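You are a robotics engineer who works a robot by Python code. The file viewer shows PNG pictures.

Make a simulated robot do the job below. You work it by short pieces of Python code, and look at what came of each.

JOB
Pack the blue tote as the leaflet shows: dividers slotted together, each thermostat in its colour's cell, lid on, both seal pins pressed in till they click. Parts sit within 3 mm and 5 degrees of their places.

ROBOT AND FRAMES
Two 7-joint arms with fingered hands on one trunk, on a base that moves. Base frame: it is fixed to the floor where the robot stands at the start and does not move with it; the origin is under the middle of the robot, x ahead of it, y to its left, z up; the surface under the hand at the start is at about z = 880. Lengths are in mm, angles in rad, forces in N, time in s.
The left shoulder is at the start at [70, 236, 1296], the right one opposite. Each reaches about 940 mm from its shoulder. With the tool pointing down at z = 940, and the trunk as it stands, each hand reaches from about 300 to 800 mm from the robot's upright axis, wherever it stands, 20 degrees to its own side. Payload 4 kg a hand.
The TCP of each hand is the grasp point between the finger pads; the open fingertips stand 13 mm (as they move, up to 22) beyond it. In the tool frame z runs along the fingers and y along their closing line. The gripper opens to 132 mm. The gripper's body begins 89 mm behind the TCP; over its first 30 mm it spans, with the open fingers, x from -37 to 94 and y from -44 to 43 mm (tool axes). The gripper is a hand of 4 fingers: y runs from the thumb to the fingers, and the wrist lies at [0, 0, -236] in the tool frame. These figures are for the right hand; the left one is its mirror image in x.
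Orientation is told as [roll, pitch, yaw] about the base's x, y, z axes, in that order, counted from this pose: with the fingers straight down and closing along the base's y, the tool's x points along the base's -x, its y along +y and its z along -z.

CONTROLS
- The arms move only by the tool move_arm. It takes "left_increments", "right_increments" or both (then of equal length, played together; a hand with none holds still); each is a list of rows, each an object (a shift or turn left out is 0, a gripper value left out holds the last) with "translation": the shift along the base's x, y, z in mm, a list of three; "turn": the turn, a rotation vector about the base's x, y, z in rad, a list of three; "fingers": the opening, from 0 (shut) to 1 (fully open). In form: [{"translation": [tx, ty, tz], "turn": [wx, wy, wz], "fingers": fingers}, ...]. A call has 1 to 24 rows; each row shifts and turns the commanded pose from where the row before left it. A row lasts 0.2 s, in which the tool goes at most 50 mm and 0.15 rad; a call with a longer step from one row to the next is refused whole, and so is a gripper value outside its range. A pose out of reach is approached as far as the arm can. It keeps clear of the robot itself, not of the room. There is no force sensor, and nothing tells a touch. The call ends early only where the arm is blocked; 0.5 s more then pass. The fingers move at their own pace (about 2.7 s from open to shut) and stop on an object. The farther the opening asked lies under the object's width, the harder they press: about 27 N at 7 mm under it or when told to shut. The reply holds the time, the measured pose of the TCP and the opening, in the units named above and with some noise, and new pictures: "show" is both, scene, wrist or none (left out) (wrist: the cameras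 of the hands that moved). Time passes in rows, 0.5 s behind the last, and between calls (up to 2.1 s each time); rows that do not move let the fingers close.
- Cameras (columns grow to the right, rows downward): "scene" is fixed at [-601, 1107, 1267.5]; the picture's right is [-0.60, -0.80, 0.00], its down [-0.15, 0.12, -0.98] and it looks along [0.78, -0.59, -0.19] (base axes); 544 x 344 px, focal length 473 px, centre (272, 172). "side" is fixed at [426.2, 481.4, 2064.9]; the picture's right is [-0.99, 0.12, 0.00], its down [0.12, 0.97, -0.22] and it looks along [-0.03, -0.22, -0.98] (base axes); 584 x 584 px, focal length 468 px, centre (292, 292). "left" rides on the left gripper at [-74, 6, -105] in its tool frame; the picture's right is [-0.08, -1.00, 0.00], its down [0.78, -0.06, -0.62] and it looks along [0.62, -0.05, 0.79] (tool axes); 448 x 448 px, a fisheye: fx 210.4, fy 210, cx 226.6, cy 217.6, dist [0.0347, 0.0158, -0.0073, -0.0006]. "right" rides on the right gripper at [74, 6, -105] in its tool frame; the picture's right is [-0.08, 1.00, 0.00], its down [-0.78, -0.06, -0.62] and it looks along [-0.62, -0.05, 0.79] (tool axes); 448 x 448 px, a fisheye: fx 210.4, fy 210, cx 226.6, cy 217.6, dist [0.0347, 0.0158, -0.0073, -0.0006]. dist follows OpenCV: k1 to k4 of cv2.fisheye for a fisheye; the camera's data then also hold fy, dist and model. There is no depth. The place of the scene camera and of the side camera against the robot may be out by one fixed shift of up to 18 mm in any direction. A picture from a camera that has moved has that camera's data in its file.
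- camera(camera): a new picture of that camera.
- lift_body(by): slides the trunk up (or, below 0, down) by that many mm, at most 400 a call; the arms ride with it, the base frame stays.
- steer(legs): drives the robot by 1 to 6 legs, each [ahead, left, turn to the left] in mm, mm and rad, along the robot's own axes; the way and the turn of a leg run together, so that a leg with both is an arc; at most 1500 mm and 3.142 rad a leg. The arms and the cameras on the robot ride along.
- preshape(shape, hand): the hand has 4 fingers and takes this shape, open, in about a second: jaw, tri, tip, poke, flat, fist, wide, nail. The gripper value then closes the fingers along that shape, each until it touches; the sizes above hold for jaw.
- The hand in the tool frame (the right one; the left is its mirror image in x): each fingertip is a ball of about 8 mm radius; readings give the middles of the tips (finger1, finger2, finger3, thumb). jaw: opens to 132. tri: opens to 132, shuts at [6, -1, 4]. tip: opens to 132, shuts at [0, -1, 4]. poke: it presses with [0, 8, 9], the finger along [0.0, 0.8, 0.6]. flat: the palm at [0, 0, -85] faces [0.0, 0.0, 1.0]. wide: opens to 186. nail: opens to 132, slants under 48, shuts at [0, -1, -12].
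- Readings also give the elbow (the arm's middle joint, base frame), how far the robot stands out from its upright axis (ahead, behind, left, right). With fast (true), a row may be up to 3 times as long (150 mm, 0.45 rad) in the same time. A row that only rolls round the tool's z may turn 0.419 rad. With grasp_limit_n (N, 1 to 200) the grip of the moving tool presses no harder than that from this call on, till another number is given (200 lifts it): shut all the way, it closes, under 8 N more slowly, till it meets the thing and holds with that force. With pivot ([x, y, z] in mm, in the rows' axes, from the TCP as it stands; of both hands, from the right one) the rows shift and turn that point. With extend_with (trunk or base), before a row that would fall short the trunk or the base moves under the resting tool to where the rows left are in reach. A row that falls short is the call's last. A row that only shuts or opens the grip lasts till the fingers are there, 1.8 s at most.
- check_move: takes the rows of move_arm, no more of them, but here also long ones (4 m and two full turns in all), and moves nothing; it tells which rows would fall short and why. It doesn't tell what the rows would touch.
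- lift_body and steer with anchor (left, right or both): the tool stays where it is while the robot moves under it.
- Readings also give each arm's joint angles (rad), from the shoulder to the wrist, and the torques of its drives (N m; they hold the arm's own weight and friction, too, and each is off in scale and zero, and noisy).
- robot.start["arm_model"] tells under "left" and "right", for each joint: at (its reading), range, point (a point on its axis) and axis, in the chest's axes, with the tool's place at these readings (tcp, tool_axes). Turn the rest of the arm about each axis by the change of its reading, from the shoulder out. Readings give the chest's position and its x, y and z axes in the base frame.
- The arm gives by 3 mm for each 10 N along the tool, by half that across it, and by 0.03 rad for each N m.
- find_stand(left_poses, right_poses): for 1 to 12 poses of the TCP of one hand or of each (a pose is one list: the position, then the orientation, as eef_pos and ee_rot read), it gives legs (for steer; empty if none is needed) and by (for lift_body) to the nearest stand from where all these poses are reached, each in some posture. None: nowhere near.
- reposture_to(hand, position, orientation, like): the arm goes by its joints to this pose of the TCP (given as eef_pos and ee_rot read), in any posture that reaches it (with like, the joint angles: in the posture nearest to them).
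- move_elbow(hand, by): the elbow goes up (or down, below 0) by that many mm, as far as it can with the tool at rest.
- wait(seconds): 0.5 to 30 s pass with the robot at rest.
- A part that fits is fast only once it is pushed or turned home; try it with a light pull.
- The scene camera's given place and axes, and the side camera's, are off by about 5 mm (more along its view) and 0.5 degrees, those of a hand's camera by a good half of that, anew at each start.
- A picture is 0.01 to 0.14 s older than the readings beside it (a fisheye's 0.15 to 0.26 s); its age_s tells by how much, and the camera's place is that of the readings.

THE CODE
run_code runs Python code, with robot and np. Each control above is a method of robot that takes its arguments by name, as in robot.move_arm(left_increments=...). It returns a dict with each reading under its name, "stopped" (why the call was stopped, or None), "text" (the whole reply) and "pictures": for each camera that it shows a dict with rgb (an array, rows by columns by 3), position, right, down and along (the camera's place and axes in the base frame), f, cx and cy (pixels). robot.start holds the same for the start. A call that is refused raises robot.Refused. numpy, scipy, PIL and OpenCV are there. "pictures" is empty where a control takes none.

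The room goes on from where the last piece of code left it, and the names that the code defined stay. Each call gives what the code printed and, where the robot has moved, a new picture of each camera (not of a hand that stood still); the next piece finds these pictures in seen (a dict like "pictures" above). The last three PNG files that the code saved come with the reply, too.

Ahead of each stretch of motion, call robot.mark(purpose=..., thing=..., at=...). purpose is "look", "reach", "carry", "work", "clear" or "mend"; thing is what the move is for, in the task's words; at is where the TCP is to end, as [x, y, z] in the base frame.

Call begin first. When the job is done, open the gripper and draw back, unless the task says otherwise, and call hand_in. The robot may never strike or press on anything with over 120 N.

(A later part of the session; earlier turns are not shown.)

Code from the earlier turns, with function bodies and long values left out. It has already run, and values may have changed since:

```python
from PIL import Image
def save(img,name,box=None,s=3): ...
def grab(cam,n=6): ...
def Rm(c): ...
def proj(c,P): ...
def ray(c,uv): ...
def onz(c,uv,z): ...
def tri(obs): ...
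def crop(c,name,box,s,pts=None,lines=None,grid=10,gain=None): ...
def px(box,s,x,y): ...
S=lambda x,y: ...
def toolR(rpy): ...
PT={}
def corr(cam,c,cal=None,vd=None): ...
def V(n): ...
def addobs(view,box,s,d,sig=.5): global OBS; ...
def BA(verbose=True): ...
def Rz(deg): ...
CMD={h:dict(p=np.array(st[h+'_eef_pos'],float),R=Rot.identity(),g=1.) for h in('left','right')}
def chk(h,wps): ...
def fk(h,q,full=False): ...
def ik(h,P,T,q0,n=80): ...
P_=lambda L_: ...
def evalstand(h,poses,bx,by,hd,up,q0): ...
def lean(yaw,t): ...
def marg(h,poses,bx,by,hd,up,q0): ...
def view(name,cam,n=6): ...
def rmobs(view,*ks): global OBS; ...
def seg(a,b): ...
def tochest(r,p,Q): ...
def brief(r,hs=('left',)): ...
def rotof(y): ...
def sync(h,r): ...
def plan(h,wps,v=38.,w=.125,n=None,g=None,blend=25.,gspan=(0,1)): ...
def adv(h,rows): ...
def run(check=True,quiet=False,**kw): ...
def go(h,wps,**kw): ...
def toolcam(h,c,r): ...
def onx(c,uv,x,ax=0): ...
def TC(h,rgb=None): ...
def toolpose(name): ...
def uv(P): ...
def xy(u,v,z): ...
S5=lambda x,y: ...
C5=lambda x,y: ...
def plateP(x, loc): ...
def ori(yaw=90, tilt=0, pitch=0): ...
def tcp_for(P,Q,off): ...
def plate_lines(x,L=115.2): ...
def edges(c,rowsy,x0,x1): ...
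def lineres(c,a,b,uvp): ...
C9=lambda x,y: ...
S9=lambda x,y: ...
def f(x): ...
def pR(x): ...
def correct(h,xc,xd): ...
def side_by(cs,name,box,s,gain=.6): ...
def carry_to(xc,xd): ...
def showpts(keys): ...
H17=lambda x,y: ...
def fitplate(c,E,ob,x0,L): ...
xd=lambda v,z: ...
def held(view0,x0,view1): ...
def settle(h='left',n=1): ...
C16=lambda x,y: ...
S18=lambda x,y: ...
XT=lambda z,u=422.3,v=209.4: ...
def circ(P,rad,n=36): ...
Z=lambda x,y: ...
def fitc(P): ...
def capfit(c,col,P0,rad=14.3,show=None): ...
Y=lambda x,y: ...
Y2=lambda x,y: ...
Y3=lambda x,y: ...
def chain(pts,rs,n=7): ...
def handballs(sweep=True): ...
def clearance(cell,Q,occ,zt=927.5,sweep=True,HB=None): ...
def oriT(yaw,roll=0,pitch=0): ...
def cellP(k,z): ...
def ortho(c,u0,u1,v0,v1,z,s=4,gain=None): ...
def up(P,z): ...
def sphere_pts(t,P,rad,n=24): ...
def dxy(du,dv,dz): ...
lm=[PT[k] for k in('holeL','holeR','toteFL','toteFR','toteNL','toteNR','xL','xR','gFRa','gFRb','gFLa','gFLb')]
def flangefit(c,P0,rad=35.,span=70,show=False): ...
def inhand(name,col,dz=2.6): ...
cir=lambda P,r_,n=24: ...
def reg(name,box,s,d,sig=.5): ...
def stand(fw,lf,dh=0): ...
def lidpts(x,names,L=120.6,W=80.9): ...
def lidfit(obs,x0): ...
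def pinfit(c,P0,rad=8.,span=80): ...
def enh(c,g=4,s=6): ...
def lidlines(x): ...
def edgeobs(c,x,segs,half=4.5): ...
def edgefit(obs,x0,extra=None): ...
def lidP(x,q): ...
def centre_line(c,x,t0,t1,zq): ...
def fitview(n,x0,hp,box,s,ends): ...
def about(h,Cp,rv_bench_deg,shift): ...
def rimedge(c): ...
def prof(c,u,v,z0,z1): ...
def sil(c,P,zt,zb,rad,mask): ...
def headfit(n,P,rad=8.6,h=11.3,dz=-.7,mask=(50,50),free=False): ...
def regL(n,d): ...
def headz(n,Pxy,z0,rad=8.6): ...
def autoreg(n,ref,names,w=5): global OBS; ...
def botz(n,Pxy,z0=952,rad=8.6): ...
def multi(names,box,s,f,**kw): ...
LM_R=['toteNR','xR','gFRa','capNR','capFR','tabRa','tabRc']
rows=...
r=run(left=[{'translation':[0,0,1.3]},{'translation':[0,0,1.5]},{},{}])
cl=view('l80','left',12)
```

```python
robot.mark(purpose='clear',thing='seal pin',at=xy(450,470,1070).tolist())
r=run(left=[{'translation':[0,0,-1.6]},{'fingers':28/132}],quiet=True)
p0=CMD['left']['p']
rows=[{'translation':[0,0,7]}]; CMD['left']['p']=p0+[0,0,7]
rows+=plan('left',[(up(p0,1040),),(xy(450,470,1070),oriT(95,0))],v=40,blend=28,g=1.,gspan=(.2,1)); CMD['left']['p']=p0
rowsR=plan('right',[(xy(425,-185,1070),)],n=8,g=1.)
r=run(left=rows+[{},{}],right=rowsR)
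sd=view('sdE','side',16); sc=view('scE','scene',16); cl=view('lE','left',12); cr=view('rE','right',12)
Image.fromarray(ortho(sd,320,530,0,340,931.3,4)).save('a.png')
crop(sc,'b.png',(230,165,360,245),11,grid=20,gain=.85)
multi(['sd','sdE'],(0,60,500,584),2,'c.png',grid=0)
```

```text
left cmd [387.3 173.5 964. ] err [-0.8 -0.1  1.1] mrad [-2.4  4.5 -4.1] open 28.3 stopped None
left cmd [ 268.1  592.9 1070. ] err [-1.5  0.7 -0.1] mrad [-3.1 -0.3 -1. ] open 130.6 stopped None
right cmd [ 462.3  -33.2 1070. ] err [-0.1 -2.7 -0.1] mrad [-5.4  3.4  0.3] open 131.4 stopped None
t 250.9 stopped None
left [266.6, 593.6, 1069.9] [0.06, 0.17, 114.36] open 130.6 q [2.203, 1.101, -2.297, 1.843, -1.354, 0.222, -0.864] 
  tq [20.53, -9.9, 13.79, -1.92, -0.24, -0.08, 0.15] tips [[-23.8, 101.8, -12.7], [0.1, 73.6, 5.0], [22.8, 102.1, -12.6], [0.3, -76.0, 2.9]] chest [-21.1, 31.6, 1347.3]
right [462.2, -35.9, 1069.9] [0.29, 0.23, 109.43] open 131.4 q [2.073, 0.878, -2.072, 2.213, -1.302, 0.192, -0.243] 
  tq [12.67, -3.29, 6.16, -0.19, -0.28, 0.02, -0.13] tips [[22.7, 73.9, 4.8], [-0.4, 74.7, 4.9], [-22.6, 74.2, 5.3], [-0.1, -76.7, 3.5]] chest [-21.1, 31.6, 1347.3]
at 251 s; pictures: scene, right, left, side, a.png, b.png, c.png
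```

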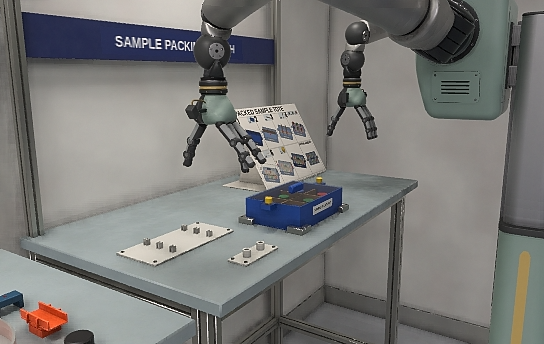

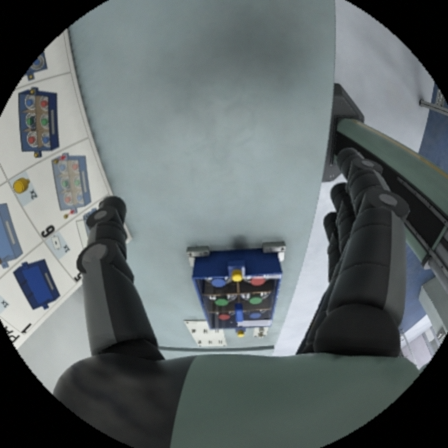

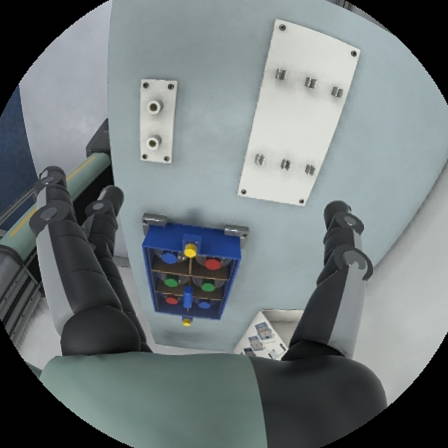

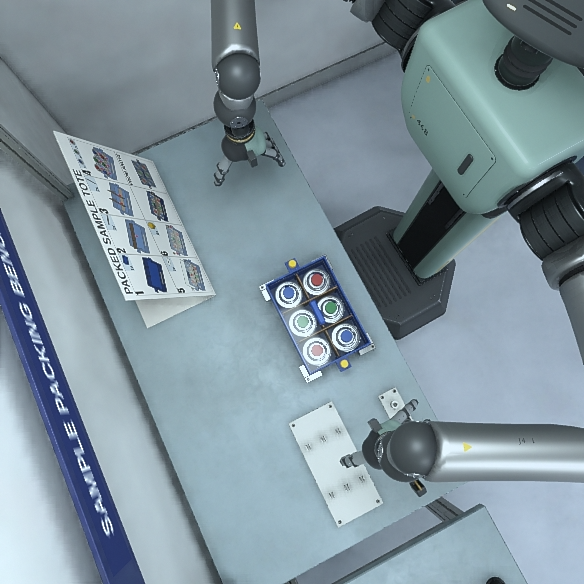

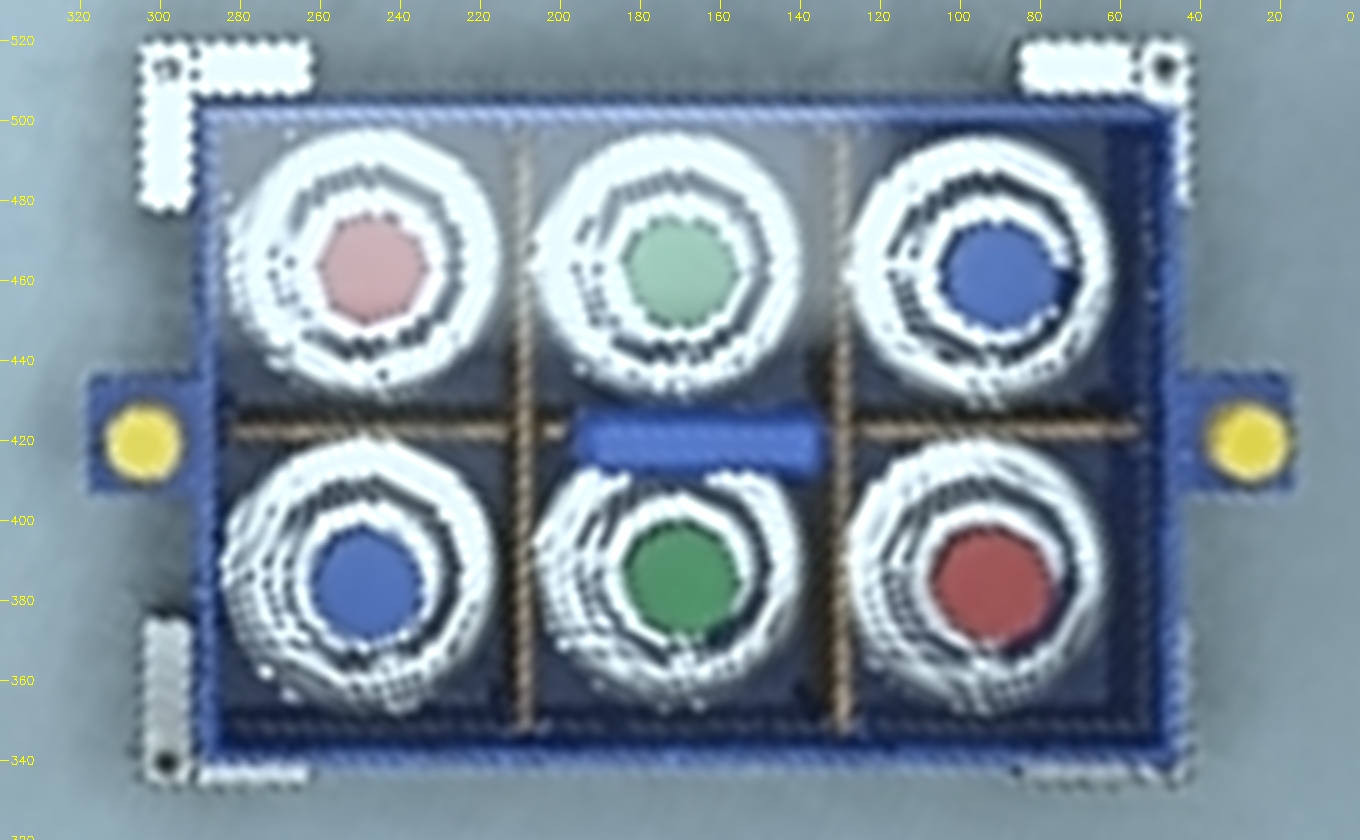

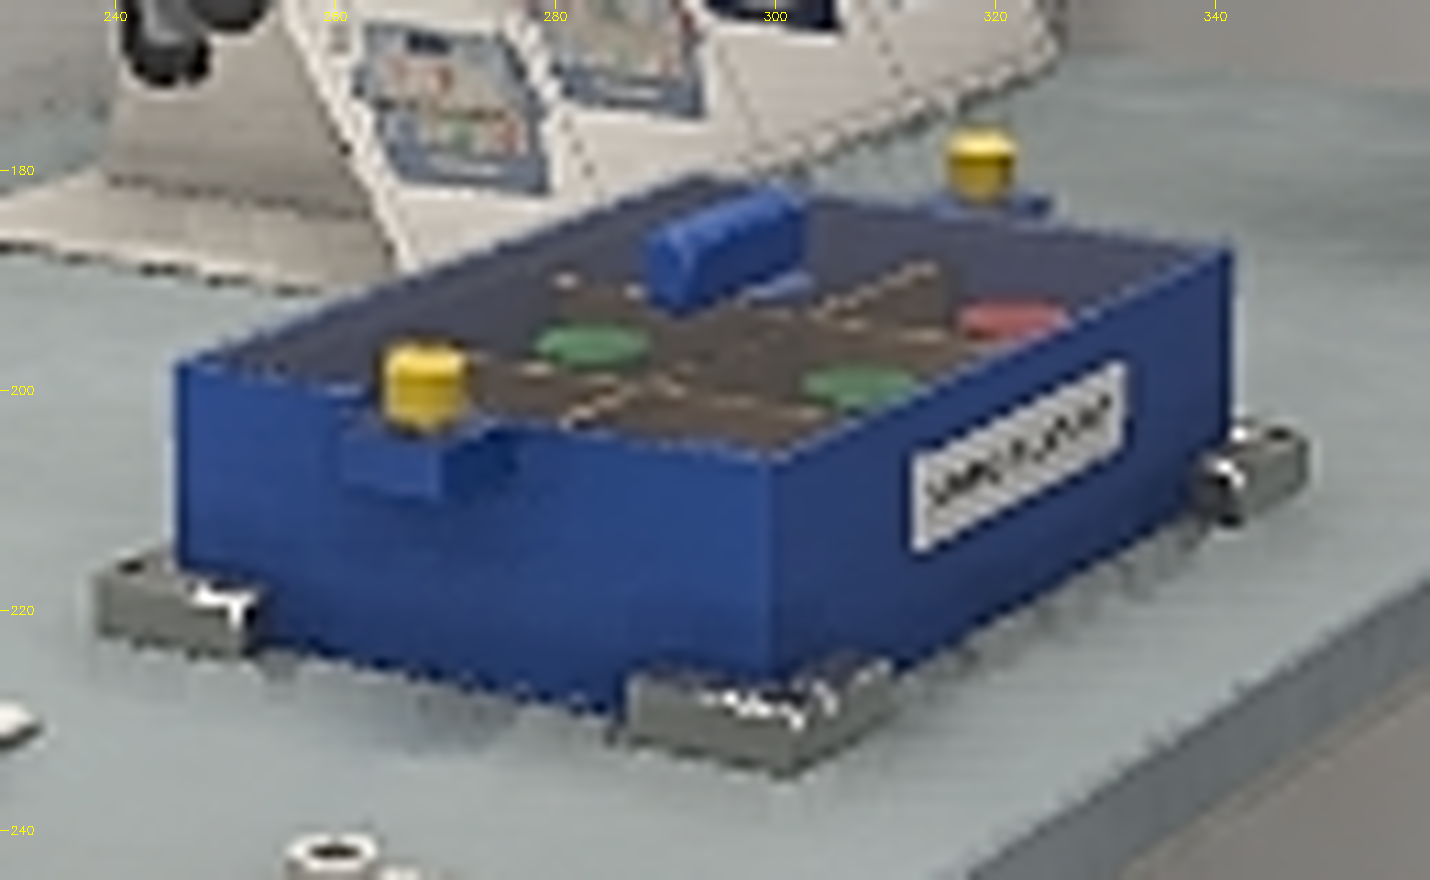

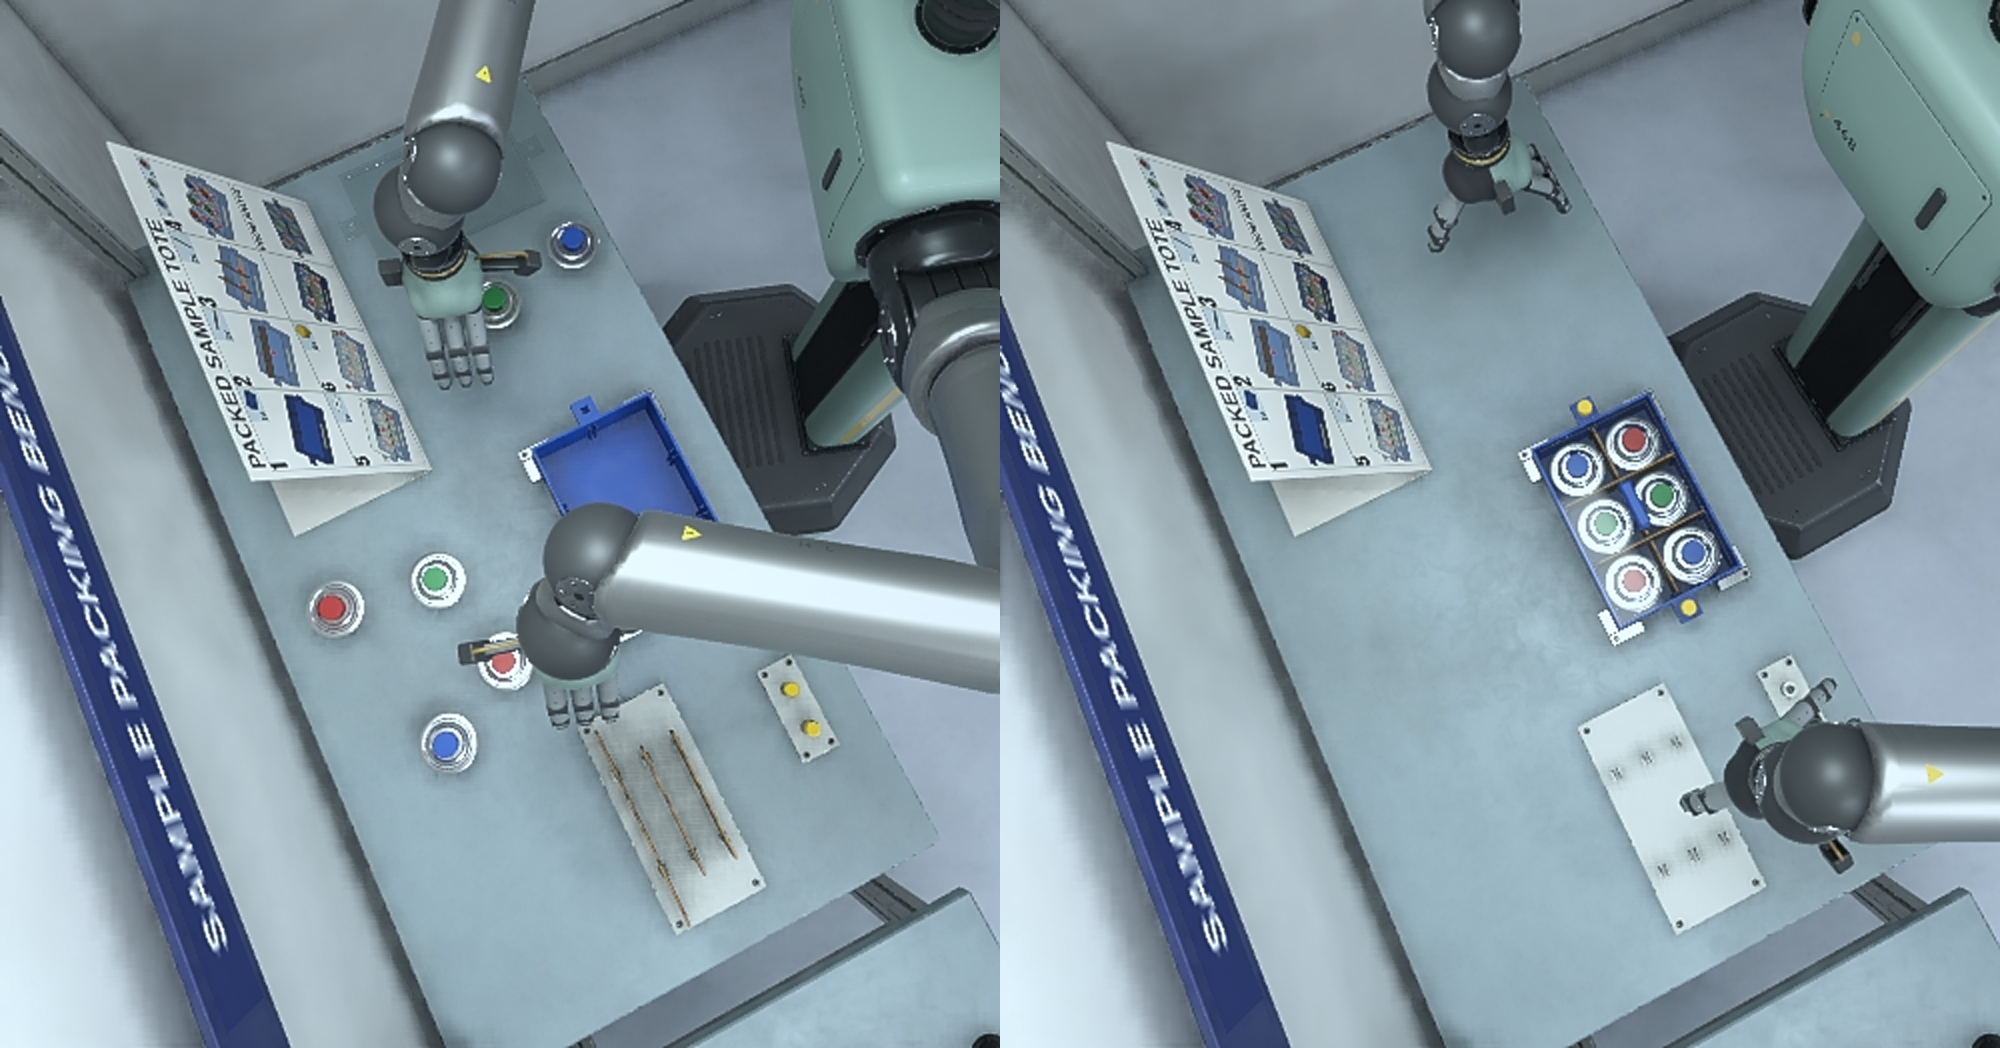

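```python
cl=V('lE'); cr=V('rE'); sd=V('sdE')
crop(cl,'a.png',(135,205,255,335),9,gain=.8,grid=20,pts=[up(PT['holeL'],962.2),up(PT['holeR'],962.2),PT['toteFL'],PT['toteNL'],PT['toteFR'],PT['toteNR']])
crop(cr,'b.png',(180,235,295,345),9,gain=.8,grid=20,pts=[up(PT['holeL'],962.2),up(PT['holeR'],962.2),PT['toteFL'],PT['toteNL'],PT['toteFR'],PT['toteNR']])
for k,col in(('FL','r'),('FM','g'),('FR','b'),('NL','b'),('NM','g'),('NR','r')):
    try: P=capfit(sd,col,cellP(k,931.3),14.0); print('  ',k,'offset',uv(P-cellP(k,931.3)))
    except Exception as e: print(k,'glare')
```

```text
cap [463.1 247.9 931.3] n 21 rms 0.15 free fit [463.  247.9  13.9]
   FL offset [ 1.4 -0.6  0. ]
cap [461.  169.7 931.3] n 20 rms 0.6 free fit [460.8 169.2  13.6]
   FM offset [-0.7 -0.3  0. ]
cap [461.3  90.  931.3] n 21 rms 0.55 free fit [460.7  88.9  13.1]
   FR offset [-0.4 -1.5  0. ]
cap [384.2 248.3 931.3] n 21 rms 0.21 free fit [383.5 248.   13.5]
   NL offset [ 0.5 -0.2  0. ]
cap [385.2 169.6 931.3] n 21 rms 0.17 free fit [384.8 169.3  13.6]
   NM offset [ 1.5 -0.4  0. ]
cap [383.5  91.4 931.3] n 21 rms 0.2 free fit [383.1  90.9  13.5]
   NR offset [-0.2 -0.1  0. ]
at 251 s; pictures: a.png, b.png
```

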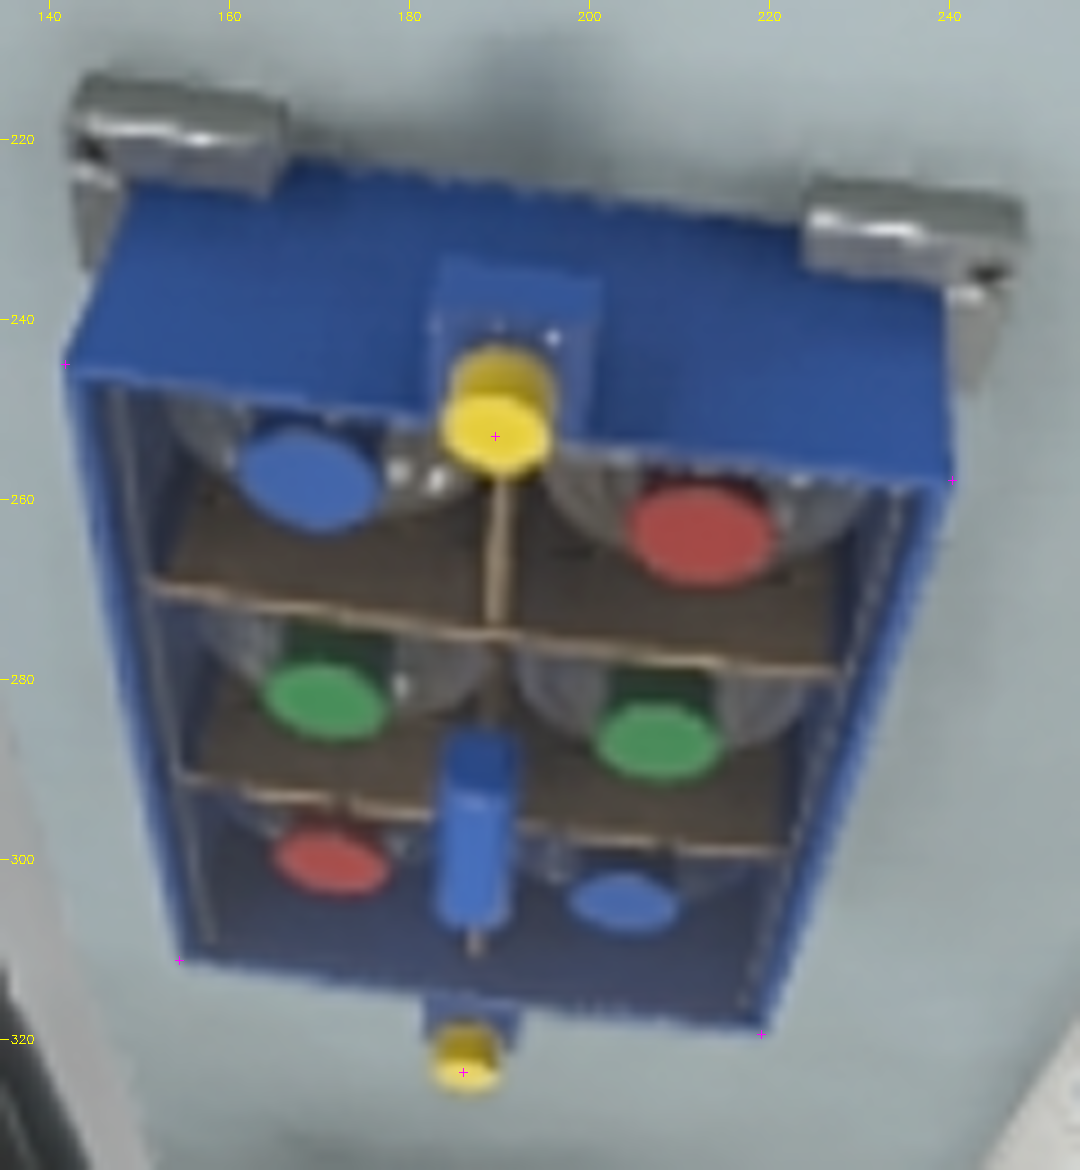

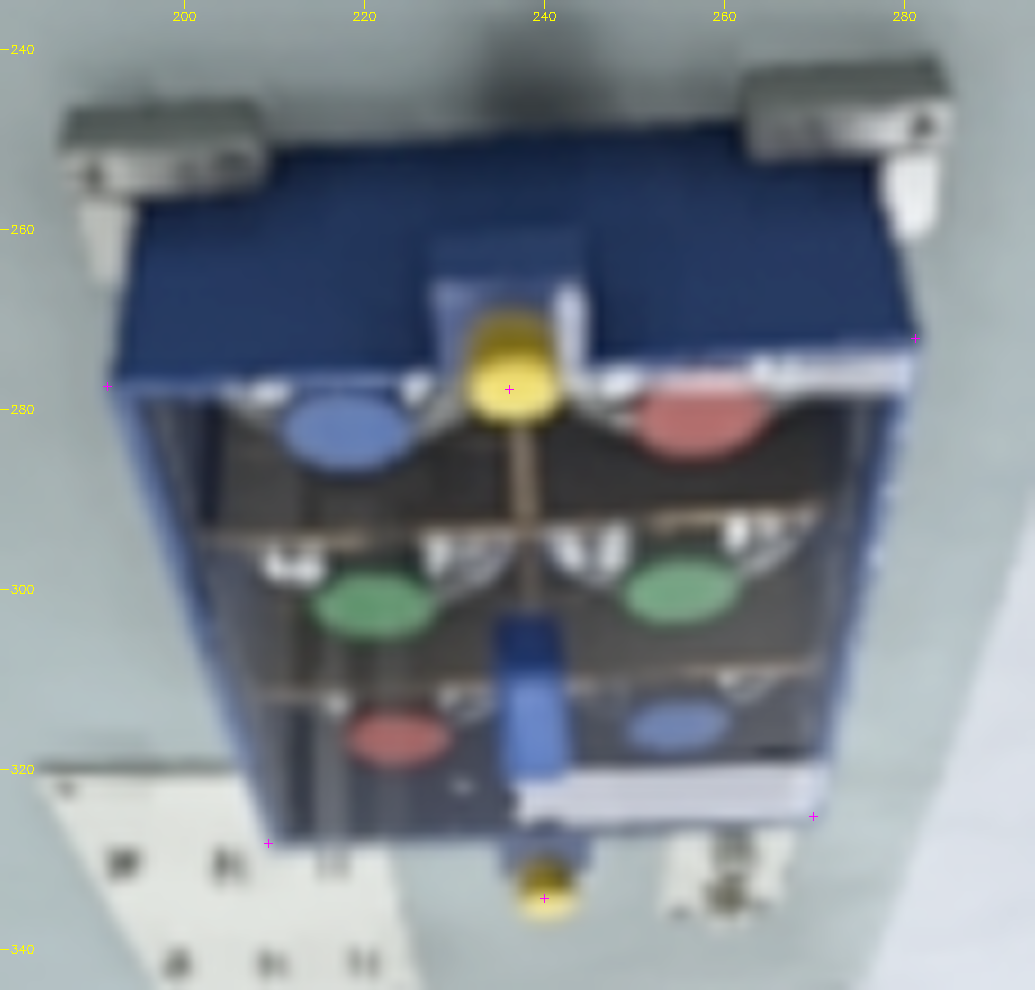

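Request:
hand_in()

```text
Handed in.
```

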